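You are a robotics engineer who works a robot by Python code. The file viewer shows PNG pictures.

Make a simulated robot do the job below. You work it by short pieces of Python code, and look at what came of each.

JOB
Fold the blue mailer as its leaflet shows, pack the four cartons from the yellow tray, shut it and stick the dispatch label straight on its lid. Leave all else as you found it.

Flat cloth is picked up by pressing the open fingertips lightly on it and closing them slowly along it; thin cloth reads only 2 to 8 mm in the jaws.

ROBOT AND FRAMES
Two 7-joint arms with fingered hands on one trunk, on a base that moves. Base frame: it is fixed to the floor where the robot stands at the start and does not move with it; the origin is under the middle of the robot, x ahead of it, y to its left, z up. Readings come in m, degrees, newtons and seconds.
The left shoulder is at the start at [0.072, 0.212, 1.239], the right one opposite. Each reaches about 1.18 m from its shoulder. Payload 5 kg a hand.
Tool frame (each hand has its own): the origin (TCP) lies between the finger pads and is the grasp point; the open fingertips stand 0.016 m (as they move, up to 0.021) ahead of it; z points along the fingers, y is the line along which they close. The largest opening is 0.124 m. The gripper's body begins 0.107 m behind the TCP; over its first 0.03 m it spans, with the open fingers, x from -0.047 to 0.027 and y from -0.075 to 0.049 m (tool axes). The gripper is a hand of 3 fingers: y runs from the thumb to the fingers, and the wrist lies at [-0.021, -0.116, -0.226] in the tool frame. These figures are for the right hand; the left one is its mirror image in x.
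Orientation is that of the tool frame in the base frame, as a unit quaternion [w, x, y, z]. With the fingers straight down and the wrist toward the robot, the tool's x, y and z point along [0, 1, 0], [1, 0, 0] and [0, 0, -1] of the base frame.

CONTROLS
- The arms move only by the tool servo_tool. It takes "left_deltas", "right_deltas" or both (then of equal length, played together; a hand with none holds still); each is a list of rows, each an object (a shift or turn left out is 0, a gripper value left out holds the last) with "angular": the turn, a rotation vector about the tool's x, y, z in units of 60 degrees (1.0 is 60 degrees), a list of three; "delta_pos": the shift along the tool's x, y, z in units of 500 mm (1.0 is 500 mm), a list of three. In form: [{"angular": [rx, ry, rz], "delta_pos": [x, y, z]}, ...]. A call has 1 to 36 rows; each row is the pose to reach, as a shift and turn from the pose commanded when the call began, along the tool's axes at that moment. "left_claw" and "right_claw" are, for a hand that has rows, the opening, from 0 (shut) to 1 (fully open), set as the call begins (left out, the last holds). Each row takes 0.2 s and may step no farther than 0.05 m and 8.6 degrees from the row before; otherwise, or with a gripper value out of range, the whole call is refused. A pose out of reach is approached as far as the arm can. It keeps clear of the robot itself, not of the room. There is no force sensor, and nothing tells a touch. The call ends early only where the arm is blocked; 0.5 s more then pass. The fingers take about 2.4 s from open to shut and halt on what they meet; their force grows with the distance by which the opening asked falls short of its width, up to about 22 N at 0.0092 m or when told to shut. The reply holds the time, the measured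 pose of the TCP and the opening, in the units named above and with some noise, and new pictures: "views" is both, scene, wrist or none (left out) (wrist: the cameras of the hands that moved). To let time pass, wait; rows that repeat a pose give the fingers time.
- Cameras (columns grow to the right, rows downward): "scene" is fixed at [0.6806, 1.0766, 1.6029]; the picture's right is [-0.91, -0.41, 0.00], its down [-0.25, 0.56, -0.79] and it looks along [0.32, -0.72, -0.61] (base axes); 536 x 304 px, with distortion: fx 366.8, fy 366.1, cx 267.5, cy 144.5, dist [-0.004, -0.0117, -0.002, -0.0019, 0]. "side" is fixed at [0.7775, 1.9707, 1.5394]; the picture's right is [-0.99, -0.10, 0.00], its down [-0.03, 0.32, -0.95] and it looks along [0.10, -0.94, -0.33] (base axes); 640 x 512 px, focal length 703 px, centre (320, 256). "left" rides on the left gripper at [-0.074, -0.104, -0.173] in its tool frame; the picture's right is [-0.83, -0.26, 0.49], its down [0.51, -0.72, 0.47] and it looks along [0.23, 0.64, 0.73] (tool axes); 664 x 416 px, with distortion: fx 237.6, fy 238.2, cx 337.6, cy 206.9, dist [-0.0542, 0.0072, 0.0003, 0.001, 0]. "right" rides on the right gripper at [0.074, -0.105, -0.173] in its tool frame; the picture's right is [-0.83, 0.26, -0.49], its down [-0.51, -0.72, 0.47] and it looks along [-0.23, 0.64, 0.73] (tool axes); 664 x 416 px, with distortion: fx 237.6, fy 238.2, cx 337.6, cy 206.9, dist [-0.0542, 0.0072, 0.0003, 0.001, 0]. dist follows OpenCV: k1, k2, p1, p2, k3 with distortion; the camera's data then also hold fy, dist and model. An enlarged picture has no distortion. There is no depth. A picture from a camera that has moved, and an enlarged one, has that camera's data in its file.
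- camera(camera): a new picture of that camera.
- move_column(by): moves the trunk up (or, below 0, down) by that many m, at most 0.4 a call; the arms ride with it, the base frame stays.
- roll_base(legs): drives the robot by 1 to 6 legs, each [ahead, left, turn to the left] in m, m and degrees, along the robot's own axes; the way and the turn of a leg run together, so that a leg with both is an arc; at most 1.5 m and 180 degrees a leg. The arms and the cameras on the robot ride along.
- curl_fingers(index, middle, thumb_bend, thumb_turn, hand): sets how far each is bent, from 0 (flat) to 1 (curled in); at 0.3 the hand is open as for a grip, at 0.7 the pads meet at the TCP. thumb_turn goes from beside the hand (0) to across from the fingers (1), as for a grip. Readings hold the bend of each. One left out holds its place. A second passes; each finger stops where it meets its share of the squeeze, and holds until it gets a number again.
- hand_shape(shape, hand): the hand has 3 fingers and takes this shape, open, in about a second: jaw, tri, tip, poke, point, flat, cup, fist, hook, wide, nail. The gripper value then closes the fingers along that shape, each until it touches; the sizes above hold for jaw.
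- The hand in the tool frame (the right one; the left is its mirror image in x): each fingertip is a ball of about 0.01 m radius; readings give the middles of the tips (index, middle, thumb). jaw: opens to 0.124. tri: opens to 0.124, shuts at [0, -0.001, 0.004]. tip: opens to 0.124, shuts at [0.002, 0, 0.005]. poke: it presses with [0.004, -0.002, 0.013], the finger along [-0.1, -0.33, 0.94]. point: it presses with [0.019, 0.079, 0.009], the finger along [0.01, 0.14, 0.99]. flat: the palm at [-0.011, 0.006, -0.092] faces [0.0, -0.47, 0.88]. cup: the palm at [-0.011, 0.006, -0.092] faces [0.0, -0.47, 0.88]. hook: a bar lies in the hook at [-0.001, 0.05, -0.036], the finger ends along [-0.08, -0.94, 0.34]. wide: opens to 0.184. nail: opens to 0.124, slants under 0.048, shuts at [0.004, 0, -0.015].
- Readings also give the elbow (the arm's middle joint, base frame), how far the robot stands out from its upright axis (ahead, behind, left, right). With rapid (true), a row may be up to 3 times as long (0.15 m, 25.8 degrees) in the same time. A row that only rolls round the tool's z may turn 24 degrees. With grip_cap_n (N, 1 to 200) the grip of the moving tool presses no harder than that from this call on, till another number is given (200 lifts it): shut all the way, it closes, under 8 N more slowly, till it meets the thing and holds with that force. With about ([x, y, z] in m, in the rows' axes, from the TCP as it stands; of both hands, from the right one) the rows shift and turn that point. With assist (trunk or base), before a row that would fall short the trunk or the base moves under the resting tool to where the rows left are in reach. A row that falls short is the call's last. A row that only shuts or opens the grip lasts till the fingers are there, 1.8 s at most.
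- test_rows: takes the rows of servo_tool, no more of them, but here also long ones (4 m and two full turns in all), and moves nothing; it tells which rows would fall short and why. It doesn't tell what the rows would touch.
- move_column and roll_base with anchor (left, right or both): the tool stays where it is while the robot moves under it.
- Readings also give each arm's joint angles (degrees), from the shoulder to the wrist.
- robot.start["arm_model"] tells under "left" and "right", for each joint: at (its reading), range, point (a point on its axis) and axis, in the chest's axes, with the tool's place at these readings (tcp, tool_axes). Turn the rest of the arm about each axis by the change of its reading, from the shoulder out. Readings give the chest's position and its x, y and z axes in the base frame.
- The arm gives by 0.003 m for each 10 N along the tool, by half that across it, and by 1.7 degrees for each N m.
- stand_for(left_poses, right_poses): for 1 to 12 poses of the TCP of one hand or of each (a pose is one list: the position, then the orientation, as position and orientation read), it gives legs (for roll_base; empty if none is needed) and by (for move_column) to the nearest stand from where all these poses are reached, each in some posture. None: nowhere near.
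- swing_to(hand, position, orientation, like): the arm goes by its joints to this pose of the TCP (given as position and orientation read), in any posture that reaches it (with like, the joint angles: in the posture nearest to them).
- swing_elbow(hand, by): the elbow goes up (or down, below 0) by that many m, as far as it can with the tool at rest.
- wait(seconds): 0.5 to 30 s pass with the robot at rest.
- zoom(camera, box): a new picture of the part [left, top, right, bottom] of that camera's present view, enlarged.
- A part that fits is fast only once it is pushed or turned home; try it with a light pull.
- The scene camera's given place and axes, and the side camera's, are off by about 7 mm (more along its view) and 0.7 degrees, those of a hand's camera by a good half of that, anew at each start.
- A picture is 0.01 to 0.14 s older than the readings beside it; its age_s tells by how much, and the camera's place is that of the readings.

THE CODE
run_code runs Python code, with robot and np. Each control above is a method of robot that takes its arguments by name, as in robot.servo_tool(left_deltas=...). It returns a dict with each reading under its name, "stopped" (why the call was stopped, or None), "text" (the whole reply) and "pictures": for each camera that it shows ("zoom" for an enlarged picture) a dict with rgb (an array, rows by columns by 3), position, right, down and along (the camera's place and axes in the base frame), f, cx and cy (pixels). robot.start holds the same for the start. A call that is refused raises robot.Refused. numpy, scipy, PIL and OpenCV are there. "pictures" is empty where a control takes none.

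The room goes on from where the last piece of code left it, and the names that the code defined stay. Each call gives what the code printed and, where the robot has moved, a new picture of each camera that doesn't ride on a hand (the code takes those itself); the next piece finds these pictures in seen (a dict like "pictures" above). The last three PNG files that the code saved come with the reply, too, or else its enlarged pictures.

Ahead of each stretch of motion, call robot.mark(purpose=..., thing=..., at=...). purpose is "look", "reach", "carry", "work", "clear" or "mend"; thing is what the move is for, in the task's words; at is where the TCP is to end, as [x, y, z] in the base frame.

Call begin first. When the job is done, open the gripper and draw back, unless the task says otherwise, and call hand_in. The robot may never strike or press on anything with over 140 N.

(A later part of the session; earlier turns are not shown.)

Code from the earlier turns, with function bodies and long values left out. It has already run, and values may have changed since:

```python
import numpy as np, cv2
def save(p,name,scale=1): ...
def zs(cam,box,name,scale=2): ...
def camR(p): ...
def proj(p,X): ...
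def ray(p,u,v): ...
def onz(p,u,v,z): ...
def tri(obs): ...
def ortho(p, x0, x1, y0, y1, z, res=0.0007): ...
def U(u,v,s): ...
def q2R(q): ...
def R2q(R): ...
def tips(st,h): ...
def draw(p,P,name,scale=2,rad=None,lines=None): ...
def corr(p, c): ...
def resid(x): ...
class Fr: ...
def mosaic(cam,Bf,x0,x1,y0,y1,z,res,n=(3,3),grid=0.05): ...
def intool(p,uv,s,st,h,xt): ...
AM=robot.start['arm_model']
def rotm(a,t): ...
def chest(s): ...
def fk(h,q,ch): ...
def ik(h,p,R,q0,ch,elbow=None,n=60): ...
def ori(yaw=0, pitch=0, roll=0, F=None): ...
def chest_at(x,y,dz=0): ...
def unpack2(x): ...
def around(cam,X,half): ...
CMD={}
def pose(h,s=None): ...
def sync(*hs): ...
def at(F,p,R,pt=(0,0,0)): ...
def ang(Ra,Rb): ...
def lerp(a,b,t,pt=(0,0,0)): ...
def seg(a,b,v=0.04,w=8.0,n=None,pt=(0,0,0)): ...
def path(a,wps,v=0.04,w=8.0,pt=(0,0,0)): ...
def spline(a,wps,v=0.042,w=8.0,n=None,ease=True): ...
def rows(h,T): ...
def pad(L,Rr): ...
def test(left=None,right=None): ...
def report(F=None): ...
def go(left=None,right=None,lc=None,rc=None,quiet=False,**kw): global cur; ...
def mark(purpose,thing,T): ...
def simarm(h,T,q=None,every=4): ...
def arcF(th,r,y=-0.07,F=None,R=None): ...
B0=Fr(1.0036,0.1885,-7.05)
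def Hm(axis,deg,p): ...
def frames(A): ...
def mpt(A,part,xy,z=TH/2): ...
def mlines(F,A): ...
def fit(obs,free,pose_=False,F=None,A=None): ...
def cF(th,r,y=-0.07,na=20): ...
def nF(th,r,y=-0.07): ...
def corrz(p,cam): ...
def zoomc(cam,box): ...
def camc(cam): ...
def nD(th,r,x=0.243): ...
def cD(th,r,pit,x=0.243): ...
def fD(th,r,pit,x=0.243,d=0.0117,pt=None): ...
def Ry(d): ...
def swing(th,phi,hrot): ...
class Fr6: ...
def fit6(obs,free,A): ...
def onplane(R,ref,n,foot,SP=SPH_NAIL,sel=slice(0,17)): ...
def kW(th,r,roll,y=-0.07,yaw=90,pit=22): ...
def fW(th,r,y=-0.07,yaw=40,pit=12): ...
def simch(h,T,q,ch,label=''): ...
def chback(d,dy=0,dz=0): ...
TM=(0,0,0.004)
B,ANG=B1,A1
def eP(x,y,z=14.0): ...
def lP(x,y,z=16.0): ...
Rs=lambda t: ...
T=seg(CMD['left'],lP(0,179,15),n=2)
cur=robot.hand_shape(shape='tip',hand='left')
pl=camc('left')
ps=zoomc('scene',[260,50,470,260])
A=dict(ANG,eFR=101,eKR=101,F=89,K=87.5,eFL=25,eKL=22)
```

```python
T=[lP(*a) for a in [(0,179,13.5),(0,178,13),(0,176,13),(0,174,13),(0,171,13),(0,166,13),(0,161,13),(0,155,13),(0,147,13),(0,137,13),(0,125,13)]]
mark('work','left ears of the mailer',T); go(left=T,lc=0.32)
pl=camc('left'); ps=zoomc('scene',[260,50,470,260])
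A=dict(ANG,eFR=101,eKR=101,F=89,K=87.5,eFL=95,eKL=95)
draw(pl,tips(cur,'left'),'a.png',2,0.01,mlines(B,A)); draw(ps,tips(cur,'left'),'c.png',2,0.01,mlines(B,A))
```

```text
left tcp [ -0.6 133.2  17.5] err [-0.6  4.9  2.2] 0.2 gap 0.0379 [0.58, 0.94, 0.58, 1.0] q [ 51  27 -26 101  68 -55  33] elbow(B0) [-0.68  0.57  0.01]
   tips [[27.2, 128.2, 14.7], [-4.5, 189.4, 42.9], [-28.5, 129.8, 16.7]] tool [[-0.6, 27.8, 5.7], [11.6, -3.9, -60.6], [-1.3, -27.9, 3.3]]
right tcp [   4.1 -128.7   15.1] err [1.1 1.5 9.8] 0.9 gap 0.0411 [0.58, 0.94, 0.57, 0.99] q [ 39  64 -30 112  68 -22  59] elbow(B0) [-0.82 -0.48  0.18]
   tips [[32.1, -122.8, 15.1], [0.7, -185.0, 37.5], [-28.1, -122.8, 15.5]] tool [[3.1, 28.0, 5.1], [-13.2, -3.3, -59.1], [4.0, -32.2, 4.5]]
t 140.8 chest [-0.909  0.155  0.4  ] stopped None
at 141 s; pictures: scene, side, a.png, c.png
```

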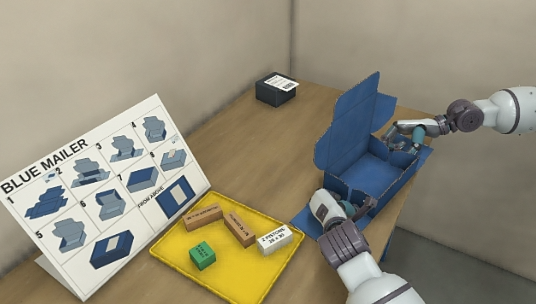

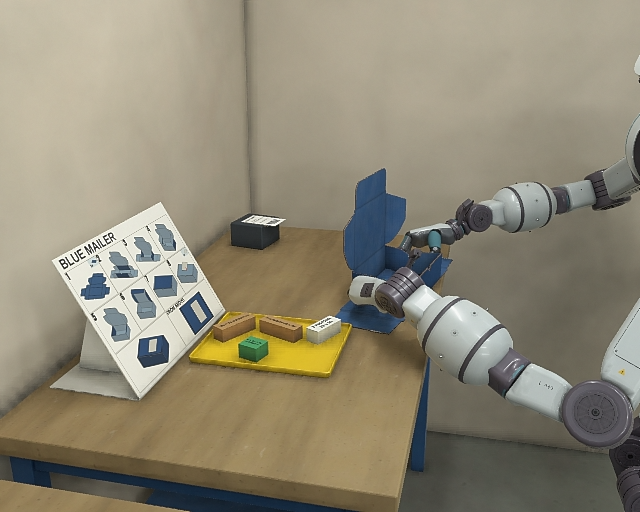

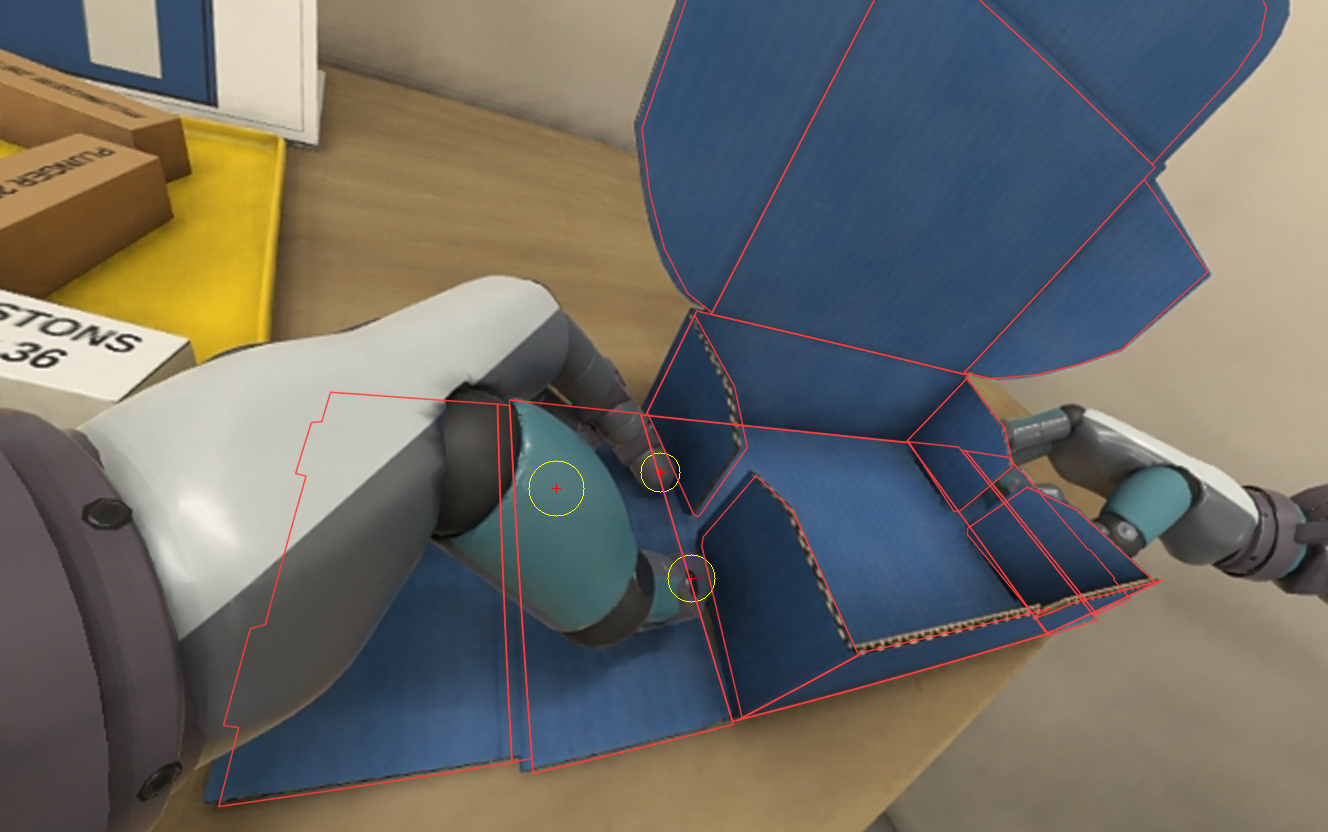

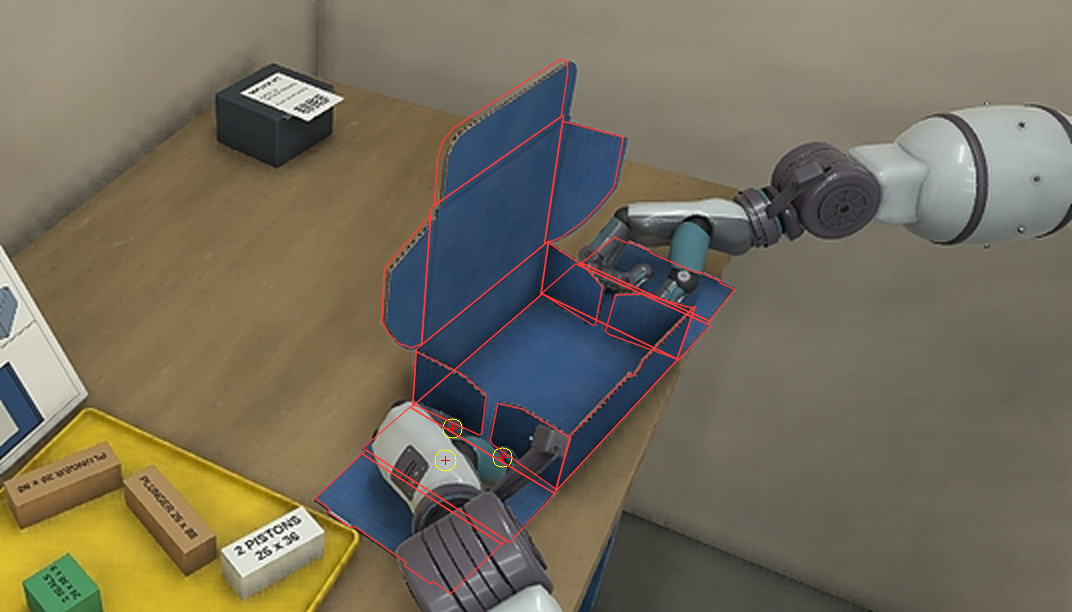

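```python
def FB(x,y,d): 
    w=B0.w([x/1000,y/1000,0]); return Fr(w[0],w[1],B0.deg+d)
def earL(F,y,z): return at(F,np.array([0,y,z])/1000,ori(0,0,-55,F),TM)
def earR(F,y,z): return at(F,np.array([0,-y,z])/1000,ori(0,0,55,F),TM)
for psi in (15,25):
    print('psi',psi)
    Fs=[FB(-257,25-35*min(1,t*2),-12+(psi+12)*t) for t in np.linspace(0,1,7)]
    qL=simarm('left',[earL(F,80,14) for F in Fs],every=3); qR=simarm('right',[earR(F,83,14) for F in Fs],every=3)
    F=Fs[-1]
    print(' left roll-over')
    FT=np.array([0.004,0.0715,0.004])
    W=[earL(F,130,14),at(F,[-0.04,0.33,0.05],ori(-45,30,-30,F),FT),at(F,[-0.045,0.29,-0.015],ori(-90,60,0,F),FT),at(F,[-0.045,0.25,-0.012],ori(-90,60,0,F),FT),at(F,[-0.02,0.21,0.085],ori(-90,50,0,F),FT),at(F,[0,0.12,0.13],ori(-90,45,0,F),FT),at(F,[0,0.10,0.07],ori(-90,25,0,F)),at(F,[0,0.118,0.04],ori(-90,-15,0,F))]
    T=path(earL(F,80,14),W); q=simarm('left',T,qL,every=4)
    print(' right hold')
    T=path(earR(F,83,14),[earR(F,130,14),at(F,[-0.01,-0.12,0.09],ori(5,0,35,F)),at(F,[-0.01,-0.04,0.09],ori(10,0,15,F)),at(F,[-0.01,-0.03,0.01],ori(10,0,15,F))]); simarm('right',T,qR,every=4)
```

```text
psi 15
0 [ 51.  24. -29. 102.  62. -54.  37.] 0.0 elbow [-0.67  0.54 -0.  ] fore [-0.46  0.41  0.08]
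3 [ 45.  19. -28. 111.  37. -54.  57.] 0.0 elbow [-0.72  0.5  -0.04] fore [-0.52  0.36  0.06]
6 [ 37.  12. -26. 118.  15. -58.  69.] 0.0 elbow [-0.77  0.45 -0.07] fore [-0.57  0.32  0.05]
0 [ 40.  59. -30. 114.  57. -28.  66.] 0.0 elbow [-0.81 -0.46  0.14] fore [-0.58 -0.32  0.13]
3 [ 52.  62. -39. 102. 103. -31.  21.] 0.0 elbow [-0.77 -0.47  0.18] fore [-0.53 -0.37  0.15]
6 [ 58.  54. -37.  90. 113. -49.   3.] 0.0 elbow [-0.72 -0.43  0.15] fore [-0.47 -0.36  0.14]
 left roll-over
0 [ 36.  14. -25. 120.  17. -58.  69.] 0.0 elbow [-0.78  0.47 -0.07] fore [-0.58  0.34  0.05]
4 [ 27.  34. -21. 129.  30. -46.  57.] 0.0 elbow [-0.85  0.63 -0.01] fore [-0.65  0.47  0.07]
8 [ 10.  63. -12. 135.  40. -19.  43.] 0.0 elbow [-0.92  0.79  0.17] fore [-0.72  0.61  0.15]
12 [ 49.  70. -63. 115.  27.  25.  39.] 0.0 elbow [-0.8   0.8   0.22] fore [-0.63  0.64  0.1 ]
16 [ 58.  59. -71.  97.   8.  47.  41.] 0.0 elbow [-0.73  0.76  0.16] fore [-0.55  0.62  0.03]
20 [ 76.  63. -78. 109.  -0.  29.  60.] 0.0 elbow [-0.69  0.77  0.23] fore [-0.51  0.6   0.15]
24 [ 104.   52. -100.  110.  -12.   13.   83.] 0.0 elbow [-0.57  0.72  0.31] fore [-0.43  0.5   0.23]
28 [ 141.   24. -140.  106.   -8.    7.  107.] 0.0 elbow [-0.47  0.54  0.55] fore [-0.37  0.36  0.38]
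30 [ 148.   10. -147.  102.  -19.   13.  130.] 0.0194 elbow [-0.47  0.43  0.61] fore [-0.36  0.28  0.42]
31 [ 148.    8. -147.   99.  -35.   20.  148.] 0.0053 elbow [-0.46  0.4   0.61] fore [-0.35  0.26  0.42]
 right hold
0 [ 58.  54. -36.  87. 115. -51.   1.] 0.0 elbow [-0.72 -0.43  0.15] fore [-0.46 -0.38  0.14]
4 [ 70.  60. -42.  97.  98. -56.  10.] 0.0 elbow [-0.71 -0.46  0.22] fore [-0.46 -0.37  0.25]
8 [ 75.  57. -51. 110.  71. -60.  23.] 0.0 elbow [-0.67 -0.44  0.22] fore [-0.47 -0.28  0.25]
10 [ 72.  56. -53. 108.  68. -55.  23.] 0.0 elbow [-0.68 -0.44  0.2 ] fore [-0.47 -0.27  0.21]
psi 25
0 [ 51.  24. -29. 102.  62. -54.  37.] 0.0 elbow [-0.67  0.54 -0.  ] fore [-0.46  0.41  0.08]
3 [ 42.  17. -28. 114.  29. -55.  63.] 0.0 elbow [-0.74  0.49 -0.05] fore [-0.54  0.35  0.06]
6 [ 32.   5. -27. 121.  -1. -61.  76.] 0.0 elbow [-0.82  0.39 -0.08] fore [-0.61  0.27  0.04]
0 [ 40.  59. -30. 114.  57. -28.  66.] 0.0 elbow [-0.81 -0.46  0.14] fore [-0.58 -0.32  0.13]
3 [ 54.  59. -38.  97. 108. -37.  13.] 0.0 elbow [-0.75 -0.46  0.17] fore [-0.51 -0.37  0.14]
6 [ 64.  49. -38.  80. 116. -61.  -6.] 0.0 elbow [-0.68 -0.4   0.14] fore [-0.42 -0.35  0.13]
 left roll-over
0 [ 30.   8. -25. 124.   1. -61.  76.] 0.0 elbow [-0.83  0.41 -0.08] fore [-0.63  0.3   0.04]
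4 [ 21.  27. -22. 136.   9. -52.  67.] 0.0 elbow [-0.9   0.57 -0.04] fore [-0.71  0.42  0.06]
8 [  0.  51. -11. 144.  10. -31.  60.] 0.017 elbow [-0.99  0.73  0.1 ] fore [-0.8   0.55  0.11]
12 [ 10.  57. -24. 125.   5.  10.  49.] 0.0 elbow [-0.93  0.76  0.12] fore [-0.73  0.59  0.06]
16 [ 27.  54. -39. 109.  -7.  34.  46.] 0.0 elbow [-0.85  0.74  0.09] fore [-0.65  0.59 -0.  ]
20 [ 52.  62. -55. 121. -13.  13.  66.] 0.0 elbow [-0.76  0.77  0.17] fore [-0.59  0.58  0.12]
24 [ 102.   54. -100.  119.  -13.   -4.   85.] 0.0 elbow [-0.58  0.73  0.3 ] fore [-0.47  0.5   0.23]
28 [ 143.   23. -141.  112.   14.   -6.   95.] 0.0 elbow [-0.47  0.53  0.56] fore [-0.4   0.35  0.38]
29 [ 149.   14. -147.  110.   20.   -1.   97.] 0.0153 elbow [-0.47  0.46  0.62] fore [-0.39  0.3   0.41]
30 [ 153.    5. -147.  108.   11.    4.  114.] 0.0895 elbow [-0.49  0.38  0.65] fore [-0.4   0.23  0.45]
31 [ 153.    1. -147.  104.  -25.   12.  153.] 0.0829 elbow [-0.48  0.35  0.65] fore [-0.39  0.21  0.45]
 right hold
0 [ 65.  48. -38.  77. 117. -64.  -8.] 0.0 elbow [-0.67 -0.4   0.15] fore [-0.41 -0.36  0.14]
4 [ 74.  54. -42.  88. 103. -65.  -2.] 0.0 elbow [-0.66 -0.44  0.21] fore [-0.41 -0.36  0.24]
8 [ 76.  55. -50. 105.  80. -61.   8.] 0.0 elbow [-0.66 -0.43  0.21] fore [-0.44 -0.28  0.25]
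10 [ 73.  54. -52. 104.  77. -57.   7.] 0.0 elbow [-0.66 -0.43  0.19] fore [-0.45 -0.27  0.21]
at 141 s; pictures: none, as the robot has not moved
```

```python
print([j['range'] for j in AM['left']['joints']] if 'joints' in AM['left'] else AM['left'])
def rollpath(F,p0=50,p1=40,p2=20,p3=-10,yaw=-90):
    return [earL(F,135,14),at(F,[-0.0,0.28,0.05],ori(-45,20,-30,F),FT),at(F,[-0.06,0.30,-0.008],ori(yaw,p0,0,F),FT),at(F,[-0.06,0.255,-0.012],ori(yaw,p0,0,F),FT),at(F,[-0.03,0.21,0.085],ori(yaw,p0,0,F),FT),at(F,[0,0.12,0.13],ori(yaw,p1,0,F),FT),at(F,[0,0.10,0.07],ori(yaw,p2,0,F)),at(F,[0,0.118,0.04],ori(yaw,p3,0,F))]
for (x0,y0,psi) in ((-300,-10,5),(-310,-10,0),(-300,-60,5)):
    print(x0,y0,psi)
    Fs=[FB(-257+(x0+257)*t,25+(y0-25)*t,-12+(psi+12)*t) for t in np.linspace(0,1,7)]
    qL=simarm('left',[earL(F,80,14) for F in Fs],every=6); qR=simarm('right',[earR(F,83,14) for F in Fs],every=6)
    F=Fs[-1]; T=path(earL(F,80,14),rollpath(F)); q=simarm('left',T,qL,every=4)
```

```text
{'at': [62.02, 68.09, -10.15, 137.72, 66.24, -98.13, 47.6], 'range': [[-66.0, 170.0], [-23.0, 147.0], [-147.0, 147.0], [2.0, 144.0], [-164.0, 164.0], [-115.0, 115.0], [-172.0, 172.0]], 'point': [[0.02, 0.1279, 0.0], [0.02, 0.2117, 0.0], [0.0673, 0.3449, -0.0251], [0.1994, 0.6532, -0.0553], [0.2466, 0.5706, 0.0552], [0.2959, 0.3512, 0.2542], [0.3454, 0.3512, 0.2302]], 'axis': [[0.0, -1.0, 0.0], [0.4691, 0.0, 0.8831], [-0.3296, -0.9278, 0.1751], [0.7239, -0.3673, -0.584], [-0.1639, 0.7307, -0.6627], [-0.3217, -0.6747, -0.6643], [-0.9, -0.0001, 0.4359]], 'slides': [False, False, False, False, False, False, False], 'tcp': [0.5018, 0.3299, 0.1064], 'tool_axes': [[-0.0004, 1.0, -0.0005], [0.8898, 0.0006, 0.4564], [0.4564, -0.0003, -0.8898]]}
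-300 -10 5
0 [ 51.  24. -29. 102.  62. -54.  37.] 0.0 elbow [-0.67  0.54 -0.  ] fore [-0.46  0.41  0.08]
6 [ 38.  18. -27. 119.  29. -56.  62.] 0.0 elbow [-0.77  0.49 -0.06] fore [-0.57  0.35  0.05]
0 [ 40.  59. -30. 114.  57. -28.  66.] 0.0 elbow [-0.81 -0.46  0.14] fore [-0.58 -0.32  0.13]
6 [ 46.  63. -34. 105. 106. -33.  16.] 0.0 elbow [-0.79 -0.48  0.18] fore [-0.55 -0.37  0.15]
0 [ 37.  20. -25. 120.  32. -55.  61.] 0.0 elbow [-0.78  0.52 -0.05] fore [-0.58  0.38  0.06]
4 [ 37.  42. -24. 123.  56. -45.  39.] 0.0 elbow [-0.79  0.68  0.04] fore [-0.59  0.52  0.1 ]
8 [ 33.  59. -23. 121.  94. -35. -12.] 0.0 elbow [-0.82  0.77  0.14] fore [-0.6   0.62  0.14]
12 [ 28.  45. -13. 105. 122. -56. -70.] 0.0 elbow [-0.84  0.7   0.05] fore [-0.59  0.62  0.04]
16 [ 32.  37. -15.  98. 123. -67. -87.] 0.0 elbow [-0.82  0.65  0.01] fore [-0.56  0.58 -0.  ]
20 [ 45.  38. -22. 105. 116. -60. -69.] 0.0 elbow [-0.74  0.65  0.03] fore [-0.5   0.54  0.09]
24 [ 65.  35. -41. 107.  92. -59. -41.] 0.0 elbow [-0.61  0.61  0.09] fore [-0.43  0.44  0.17]
28 [ 81.  29. -57. 104.  75. -77. -22.] 0.0 elbow [-0.53  0.57  0.15] fore [-0.39  0.35  0.23]
29 [ 84.  27. -60. 103.  72. -82. -20.] 0.0 elbow [-0.51  0.55  0.16] fore [-0.38  0.33  0.23]
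-310 -10 0
0 [ 51.  24. -29. 102.  62. -54.  37.] 0.0 elbow [-0.67  0.54 -0.  ] fore [-0.46  0.41  0.08]
6 [ 40.  20. -28. 117.  36. -55.  58.] 0.0 elbow [-0.75  0.51 -0.05] fore [-0.56  0.37  0.06]
0 [ 40.  59. -30. 114.  57. -28.  66.] 0.0 elbow [-0.81 -0.46  0.14] fore [-0.58 -0.32  0.13]
6 [ 43.  67. -35. 110.  99. -25.  26.] 0.0 elbow [-0.82 -0.49  0.2 ] fore [-0.58 -0.37  0.16]
0 [ 39.  23. -26. 118.  39. -54.  57.] 0.0 elbow [-0.76  0.54 -0.04] fore [-0.56  0.39  0.06]
4 [ 40.  43. -25. 119.  66. -46.  30.] 0.0 elbow [-0.77  0.68  0.04] fore [-0.56  0.53  0.11]
8 [ 36.  54. -20. 116.  99. -45. -20.] 0.0 elbow [-0.81  0.74  0.11] fore [-0.57  0.61  0.13]
12 [ 33.  42. -13. 100. 121. -65. -70.] 0.0 elbow [-0.81  0.68  0.03] fore [-0.55  0.62  0.04]
16 [ 36.  35. -15.  92. 122. -76. -87.] 0.0 elbow [-0.79  0.63  0.  ] fore [-0.53  0.58 -0.  ]
20 [ 47.  35. -21. 101. 116. -68. -70.] 0.0 elbow [-0.71  0.63  0.03] fore [-0.47  0.53  0.08]
24 [ 65.  32. -38. 104.  94. -66. -46.] 0.0 elbow [-0.61  0.59  0.08] fore [-0.42  0.43  0.17]
28 [ 79.  27. -54. 103.  76. -80. -29.] 0.0 elbow [-0.53  0.56  0.14] fore [-0.38  0.35  0.22]
29 [ 82.  26. -58. 102.  73. -85. -26.] 0.0 elbow [-0.51  0.54  0.15] fore [-0.38  0.33  0.23]
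-300 -60 5
0 [ 51.  24. -29. 102.  62. -54.  37.] 0.0 elbow [-0.67  0.54 -0.  ] fore [-0.46  0.41  0.08]
6 [ 39.  13. -30. 117.  23. -57.  64.] 0.0 elbow [-0.76  0.45 -0.06] fore [-0.57  0.31  0.05]
0 [ 40.  59. -30. 114.  57. -28.  66.] 0.0 elbow [-0.81 -0.46  0.14] fore [-0.58 -0.32  0.13]
6 [ 43.  65. -30. 101. 115. -36.   7.] 0.0 elbow [-0.81 -0.48  0.19] fore [-0.56 -0.41  0.15]
0 [ 38.  15. -29. 118.  26. -57.  63.] 0.0 elbow [-0.76  0.48 -0.06] fore [-0.57  0.33  0.05]
4 [ 39.  37. -28. 123.  49. -48.  43.] 0.0 elbow [-0.77  0.64  0.01] fore [-0.58  0.47  0.09]
8 [ 39.  56. -30. 123.  83. -34.  -2.] 0.0 elbow [-0.8   0.75  0.12] fore [-0.59  0.58  0.14]
12 [ 31.  45. -20. 108. 120. -50. -69.] 0.0 elbow [-0.83  0.7   0.05] fore [-0.58  0.59  0.04]
16 [ 34.  37. -21. 100. 123. -61. -86.] 0.0 elbow [-0.8   0.64  0.01] fore [-0.56  0.55 -0.  ]
20 [ 48.  37. -29. 106. 114. -54. -67.] 0.0 elbow [-0.72  0.64  0.04] fore [-0.49  0.5   0.09]
24 [ 70.  32. -48. 106.  89. -55. -37.] 0.0 elbow [-0.58  0.59  0.1 ] fore [-0.42  0.4   0.17]
28 [ 85.  25. -62. 102.  74. -74. -19.] 0.0 elbow [-0.5   0.54  0.17] fore [-0.38  0.31  0.23]
29 [ 87.  23. -65. 100.  72. -79. -17.] 0.0 elbow [-0.49  0.52  0.18] fore [-0.37  0.29  0.24]
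at 141 s; pictures: none, as the robot has not moved
```

```python
TLs=[earL(B,y,13) for y in (117,108,103,100,93,86,80)]
TRs=[CMD['right'],CMD['right'],eP(2,-124,11),eP(1,-112,13),eP(1,-101,13),eP(1,-92,13),eP(1,-85,13)]
mark('work','four ears of the mailer',TLs); go(left=TLs,right=TRs,lc=0.37)
pl=camc('left'); pr=camc('right'); ps=zoomc('scene',[260,50,470,260])
A=dict(ANG,eFR=138,eKR=138,F=87,K=86,eFL=138,eKL=138)
draw(pl,tips(cur,'left'),'a.png',2,0.01,mlines(B,A)); draw(pr,tips(cur,'right'),'b.png',2,0.01,mlines(B,A)); draw(ps,tips(cur,'left'),'c.png',2,0.01,mlines(B,A))
```

```text
left tcp [ 3.  84.9 17. ] err [3.  1.7 1.7] 0.5 gap 0.0447 [0.57, 0.93, 0.56, 0.99] q [ 52  24 -28 102  62 -54  37] elbow(B0) [-0.67  0.54  0.  ]
   tips [[33.0, 79.8, 14.6], [-0.7, 139.9, 40.3], [-28.5, 80.7, 18.2]] tool [[-0.9, 30.1, 5.4], [12.7, -4.0, -58.3], [-3.5, -31.4, 2.9]]
right tcp [  1.6 -88.8  17. ] err [ 0.6 -0.5  1.7] 1.1 gap 0.0419 [0.56, 0.94, 0.56, 1.0] q [ 41  59 -30 114  59 -29  65] elbow(B0) [-0.8  -0.46  0.14]
   tips [[31.6, -84.1, 14.2], [-0.9, -142.6, 40.9], [-31.5, -85.0, 15.6]] tool [[0.4, 30.0, 5.0], [-12.1, -3.3, -57.6], [1.1, -33.1, 4.3]]
t 142.7 chest [-0.905  0.155  0.399] stopped None
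at 143 s; pictures: scene, side, a.png, b.png, c.png
```

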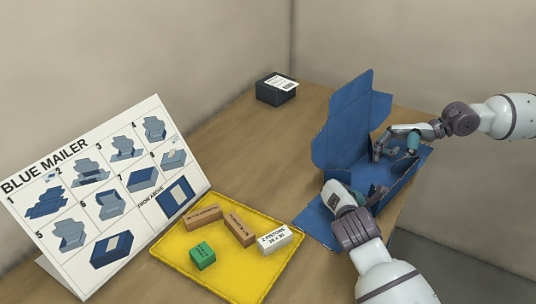

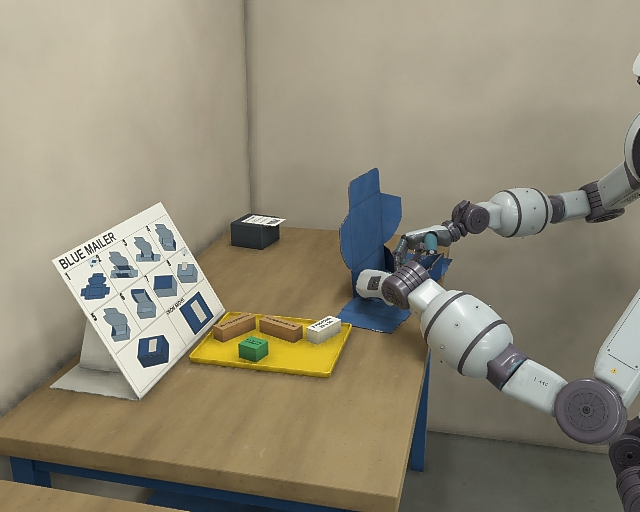

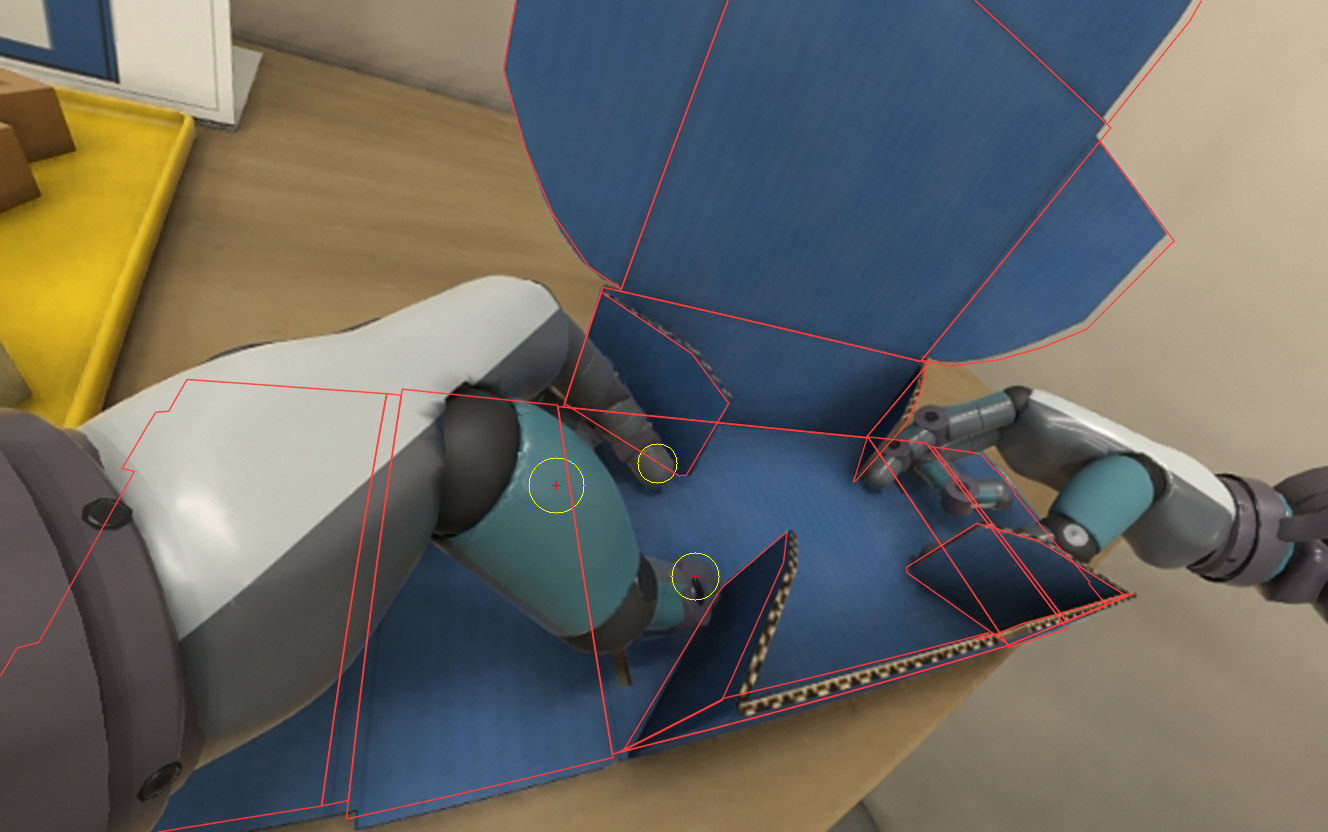

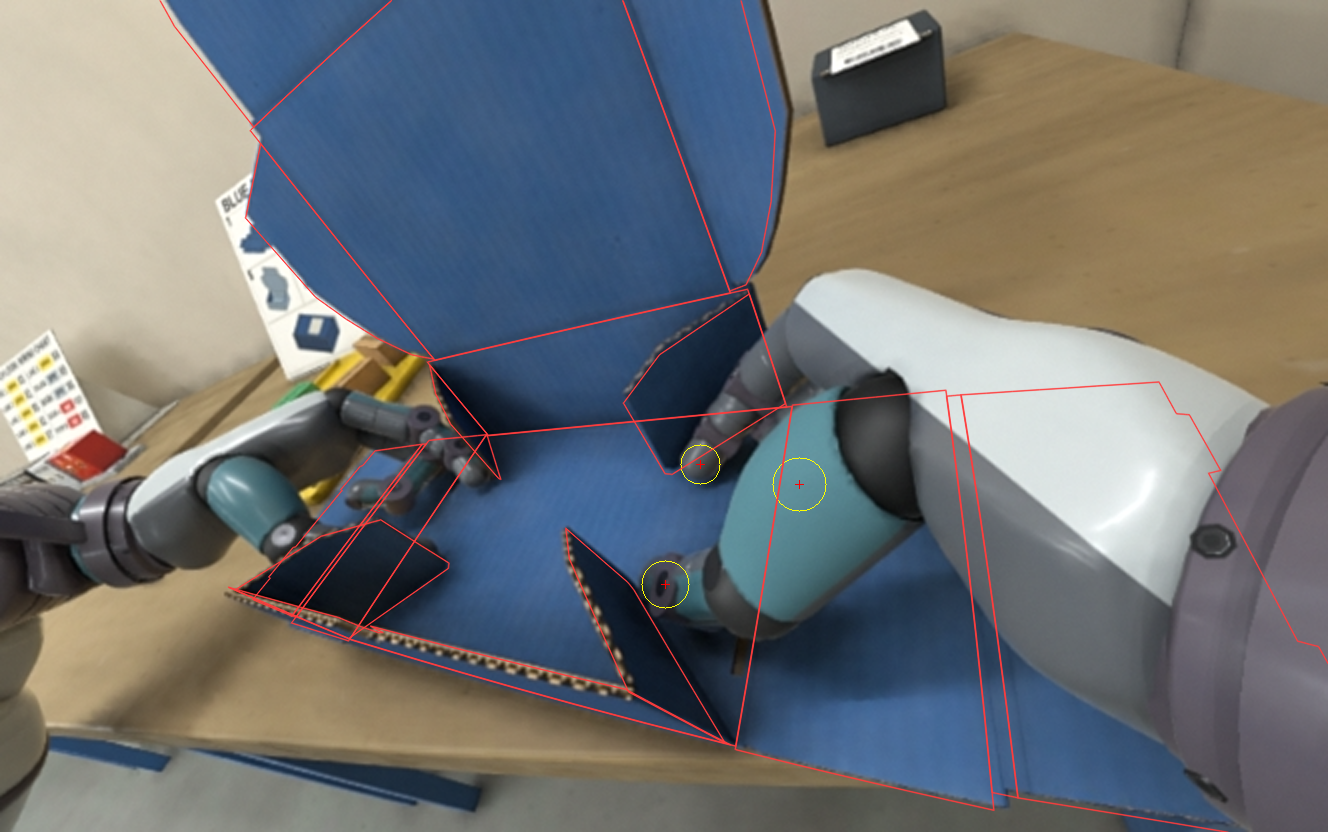

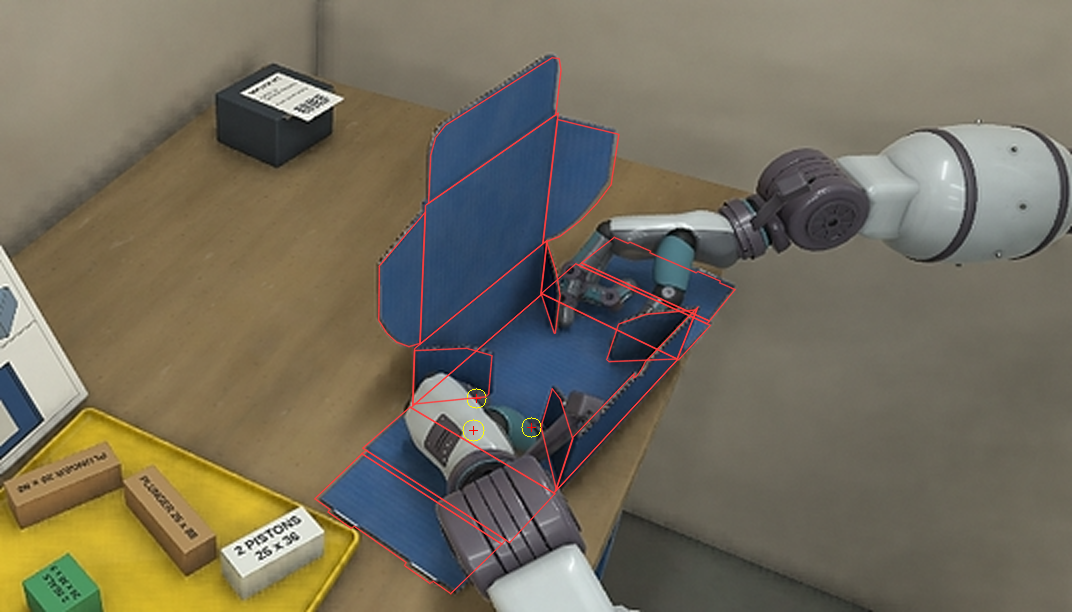

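```python
b0=B0.l(B.o)*1000; d0=B.deg-B0.deg
ts=[0.06,0.2,0.4,0.6,0.8,0.94,1.0]
Fs=[FB(b0[0]+(-310-b0[0])*t,b0[1]+(-30-b0[1])*t,d0+(5-d0)*t) for t in ts]
TLs=[earL(F,80,14.5) for F in Fs]; TRs=[earR(F,85,14.5) for F in Fs]
mark('carry','blue mailer',TLs); go(left=TLs,right=TRs)
B=Fs[-1]
TLs=[earL(B,y,z) for y,z in ((88,15),(102,15),(118,16),(134,18),(148,22))]; TRs=[earR(B,y+4,z) for y,z in ((88,15),(102,15),(118,16),(134,18),(142,22))]
mark('clear','four ears of the mailer',TLs); go(left=TLs,right=TRs)
pl=camc('left'); pr=camc('right'); ps=zoomc('scene',[260,50,470,260])
ANG.update(eFR=87,eKR=87,F=89,K=88,eFL=87,eKL=87)
draw(pl,tips(cur,'left'),'a.png',2,0.01,mlines(B,ANG)); draw(pr,tips(cur,'right'),'b.png',2,0.01,mlines(B,ANG)); draw(ps,tips(cur,'left'),'c.png',2,0.01,mlines(B,ANG))
```

```text
left tcp [-65.5  15.3  18.8] err [-0.9  0.2  2. ] 0.3 gap 0.0419 [0.56, 0.94, 0.57, 1.0] q [ 37  15 -28 120  26 -57  62] elbow(B0) [-0.77  0.47 -0.06]
   tips [[-35.3, 19.3, 16.4], [-86.9, 67.2, 43.1], [-93.2, 3.7, 17.8]] tool [[-0.9, 30.1, 5.4], [11.9, -5.4, -59.8], [-0.8, -29.8, 3.1]]
right tcp [ -13.2 -149.3   17.4] err [ 1.2 -0.3  0.6] 0.4 gap 0.0416 [0.55, 0.94, 0.57, 1.0] q [ 43  66 -31 105 110 -33  13] elbow(B0) [-0.81 -0.48  0.19]
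   tips [[15.4, -136.1, 15.3], [-0.8, -201.9, 40.8], [-45.0, -154.7, 16.3]] tool [[0.7, 31.2, 4.8], [-12.1, -3.3, -57.6], [1.5, -32.0, 3.9]]
t 144.7 chest [-0.907  0.156  0.398] stopped None
left tcp [  0.2 156.7  24.4] err [0.2 5.5 0.1] 0.3 gap 0.0448 [0.55, 0.93, 0.56, 1.0] q [ 35  23 -23 123  34 -56  61] elbow(B0) [-0.79  0.54 -0.05]
   tips [[32.7, 151.8, 21.5], [-4.7, 210.4, 46.4], [-32.7, 154.4, 22.5]] tool [[-0.4, 32.5, 5.6], [12.6, -5.1, -56.6], [0.2, -32.9, 3.1]]
right tcp [   1.3 -147.2   26.5] err [1.3 2.1 2.2] 0.4 gap 0.0435 [0.54, 0.93, 0.56, 1.0] q [ 40  67 -25 100 118 -38   4] elbow(B0) [-0.82 -0.49  0.2 ]
   tips [[33.7, -142.2, 24.9], [-3.1, -200.6, 49.0], [-32.2, -143.5, 24.1]] tool [[1.6, 32.4, 5.1], [-12.5, -4.2, -56.6], [0.2, -33.5, 4.3]]
t 146.7 chest [-0.907  0.155  0.399] stopped None
at 147 s; pictures: scene, side, a.png, b.png, c.png
```

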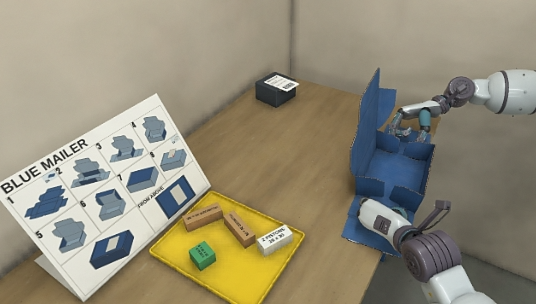

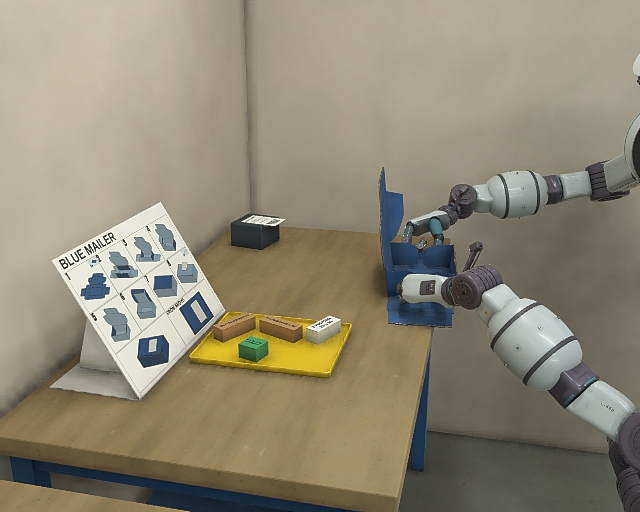

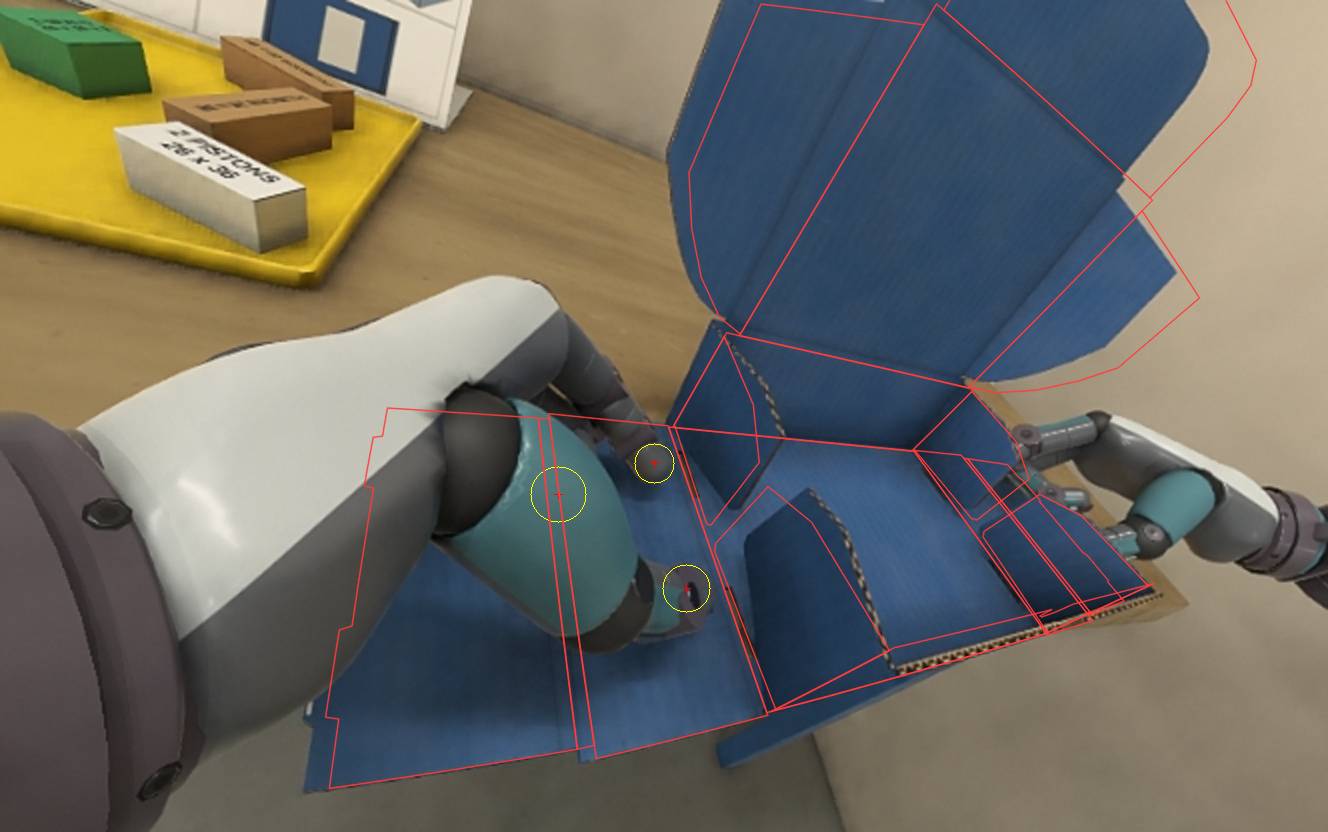

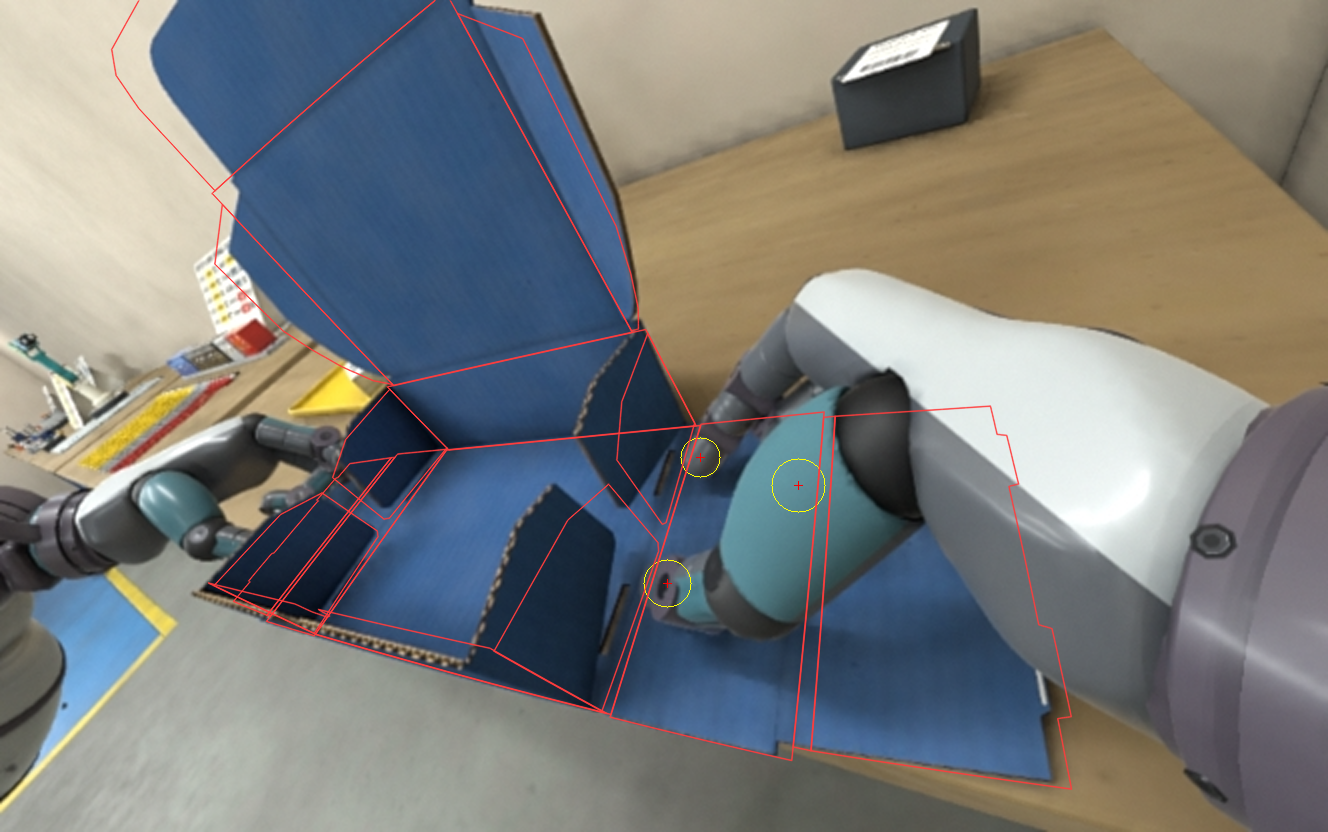

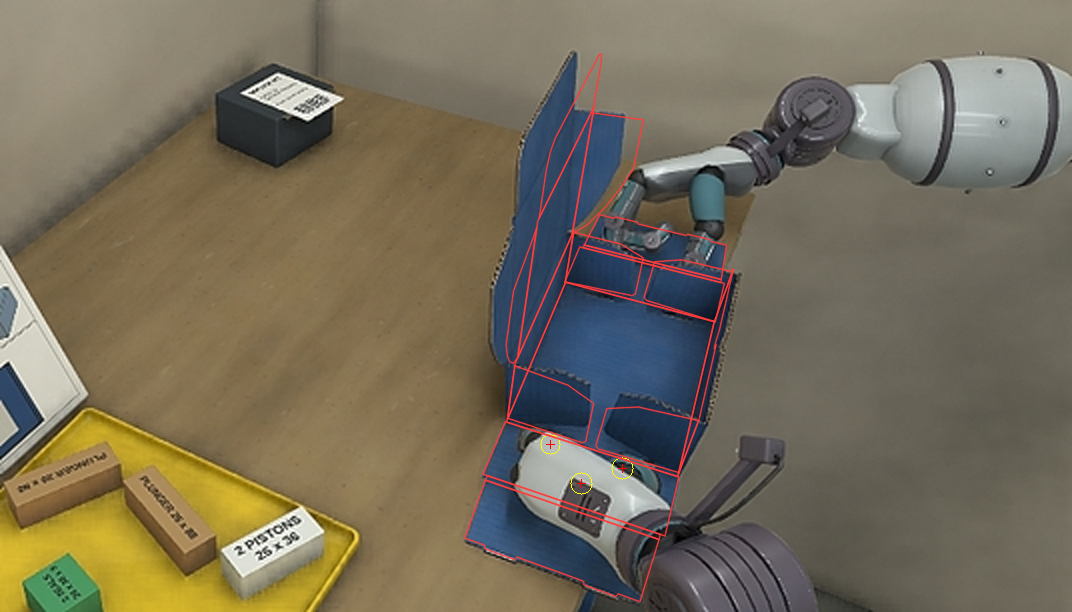

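```python
pd=zoomc('side',[350,160,490,335])
obs=[(pl,(305,792),2,'bL',(-73.5,272)),(pl,(580,762),2,'sL',(-80.5,195)),(pl,(810,488),2,'eFL',(-134,193)),(pl,(782,437),2,'eKL',(134,193)),(pl,(901,672),2,'F',(-152.5,119)),(pl,(1163,594),2,'F',(-152.5,-119)),(pl,(715,320),2,'K',(152,118)),(pl,(1124,175),2,'lid',(306,-109.5)),(pl,(1176,271),2,'dR',(277,-173.5)),
(pr,(1051,780),2,'bR',(-73.5,-272)),(pr,(777,754),2,'sR',(-80.5,-195)),(pr,(553,484),2,'eFR',(-134,-193)),(pr,(577,432),2,'eKR',(134,-193)),(pr,(466,667),2,'F',(-152.5,-119)),(pr,(193,594),2,'F',(-152.5,119)),(pr,(231,176),2,'lid',(306,109.5)),(pr,(540,14),2,'dR',(277,-173.5)),
(ps,(466,541),2,'bL',(73.5,272)),(ps,(641,602),2,'bL',(-73.5,272)),(ps,(740,274),2,'F',(-152.5,-119)),(ps,(620,396),2,'eFL',(-134,193)),(ps,(589,384),2,'eKL',(134,193)),(ps,(624,115),2,'dR',(277,-173.5))]
B1,A1=fit(obs,['eFR','eKR','eFL','eKL','F','K','lid','dR'],True)
draw(pd,None,'a.png',2,lines=mlines(B1,A1)); draw(pl,None,'b.png',2,lines=mlines(B1,A1))
```

```text
{'eFR': np.float64(100.0), 'eKR': np.float64(100.2), 'eFL': np.float64(100.5), 'eKL': np.float64(100.7), 'F': np.float64(82.6), 'K': np.float64(81.5), 'lid': np.float64(2.9), 'dR': np.float64(41.6)} pose(B0) [-309.8  -25.6    0. ] 5.23 res mm [ 1.6  0.4  1.4 -0.1 -0.7  1.2  0.7  0.9 -1.   1.3 -1.4  0.9 -1.   1.3
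 -2.5  6.2 -2.4  3.8  0.3 -0.4  1.  -0.4  0.3  1.3 -0.1  2.   1.4  0.8
  0.9  0.8  3.3  5.2  0.5  3.5 -2.2  0.6 -1.5  2.7 -0.4 -1.2 -0.3 -0.8
 -0.3  0.7 -0.7  0.5]
at 147 s; pictures: a.png, b.png
```

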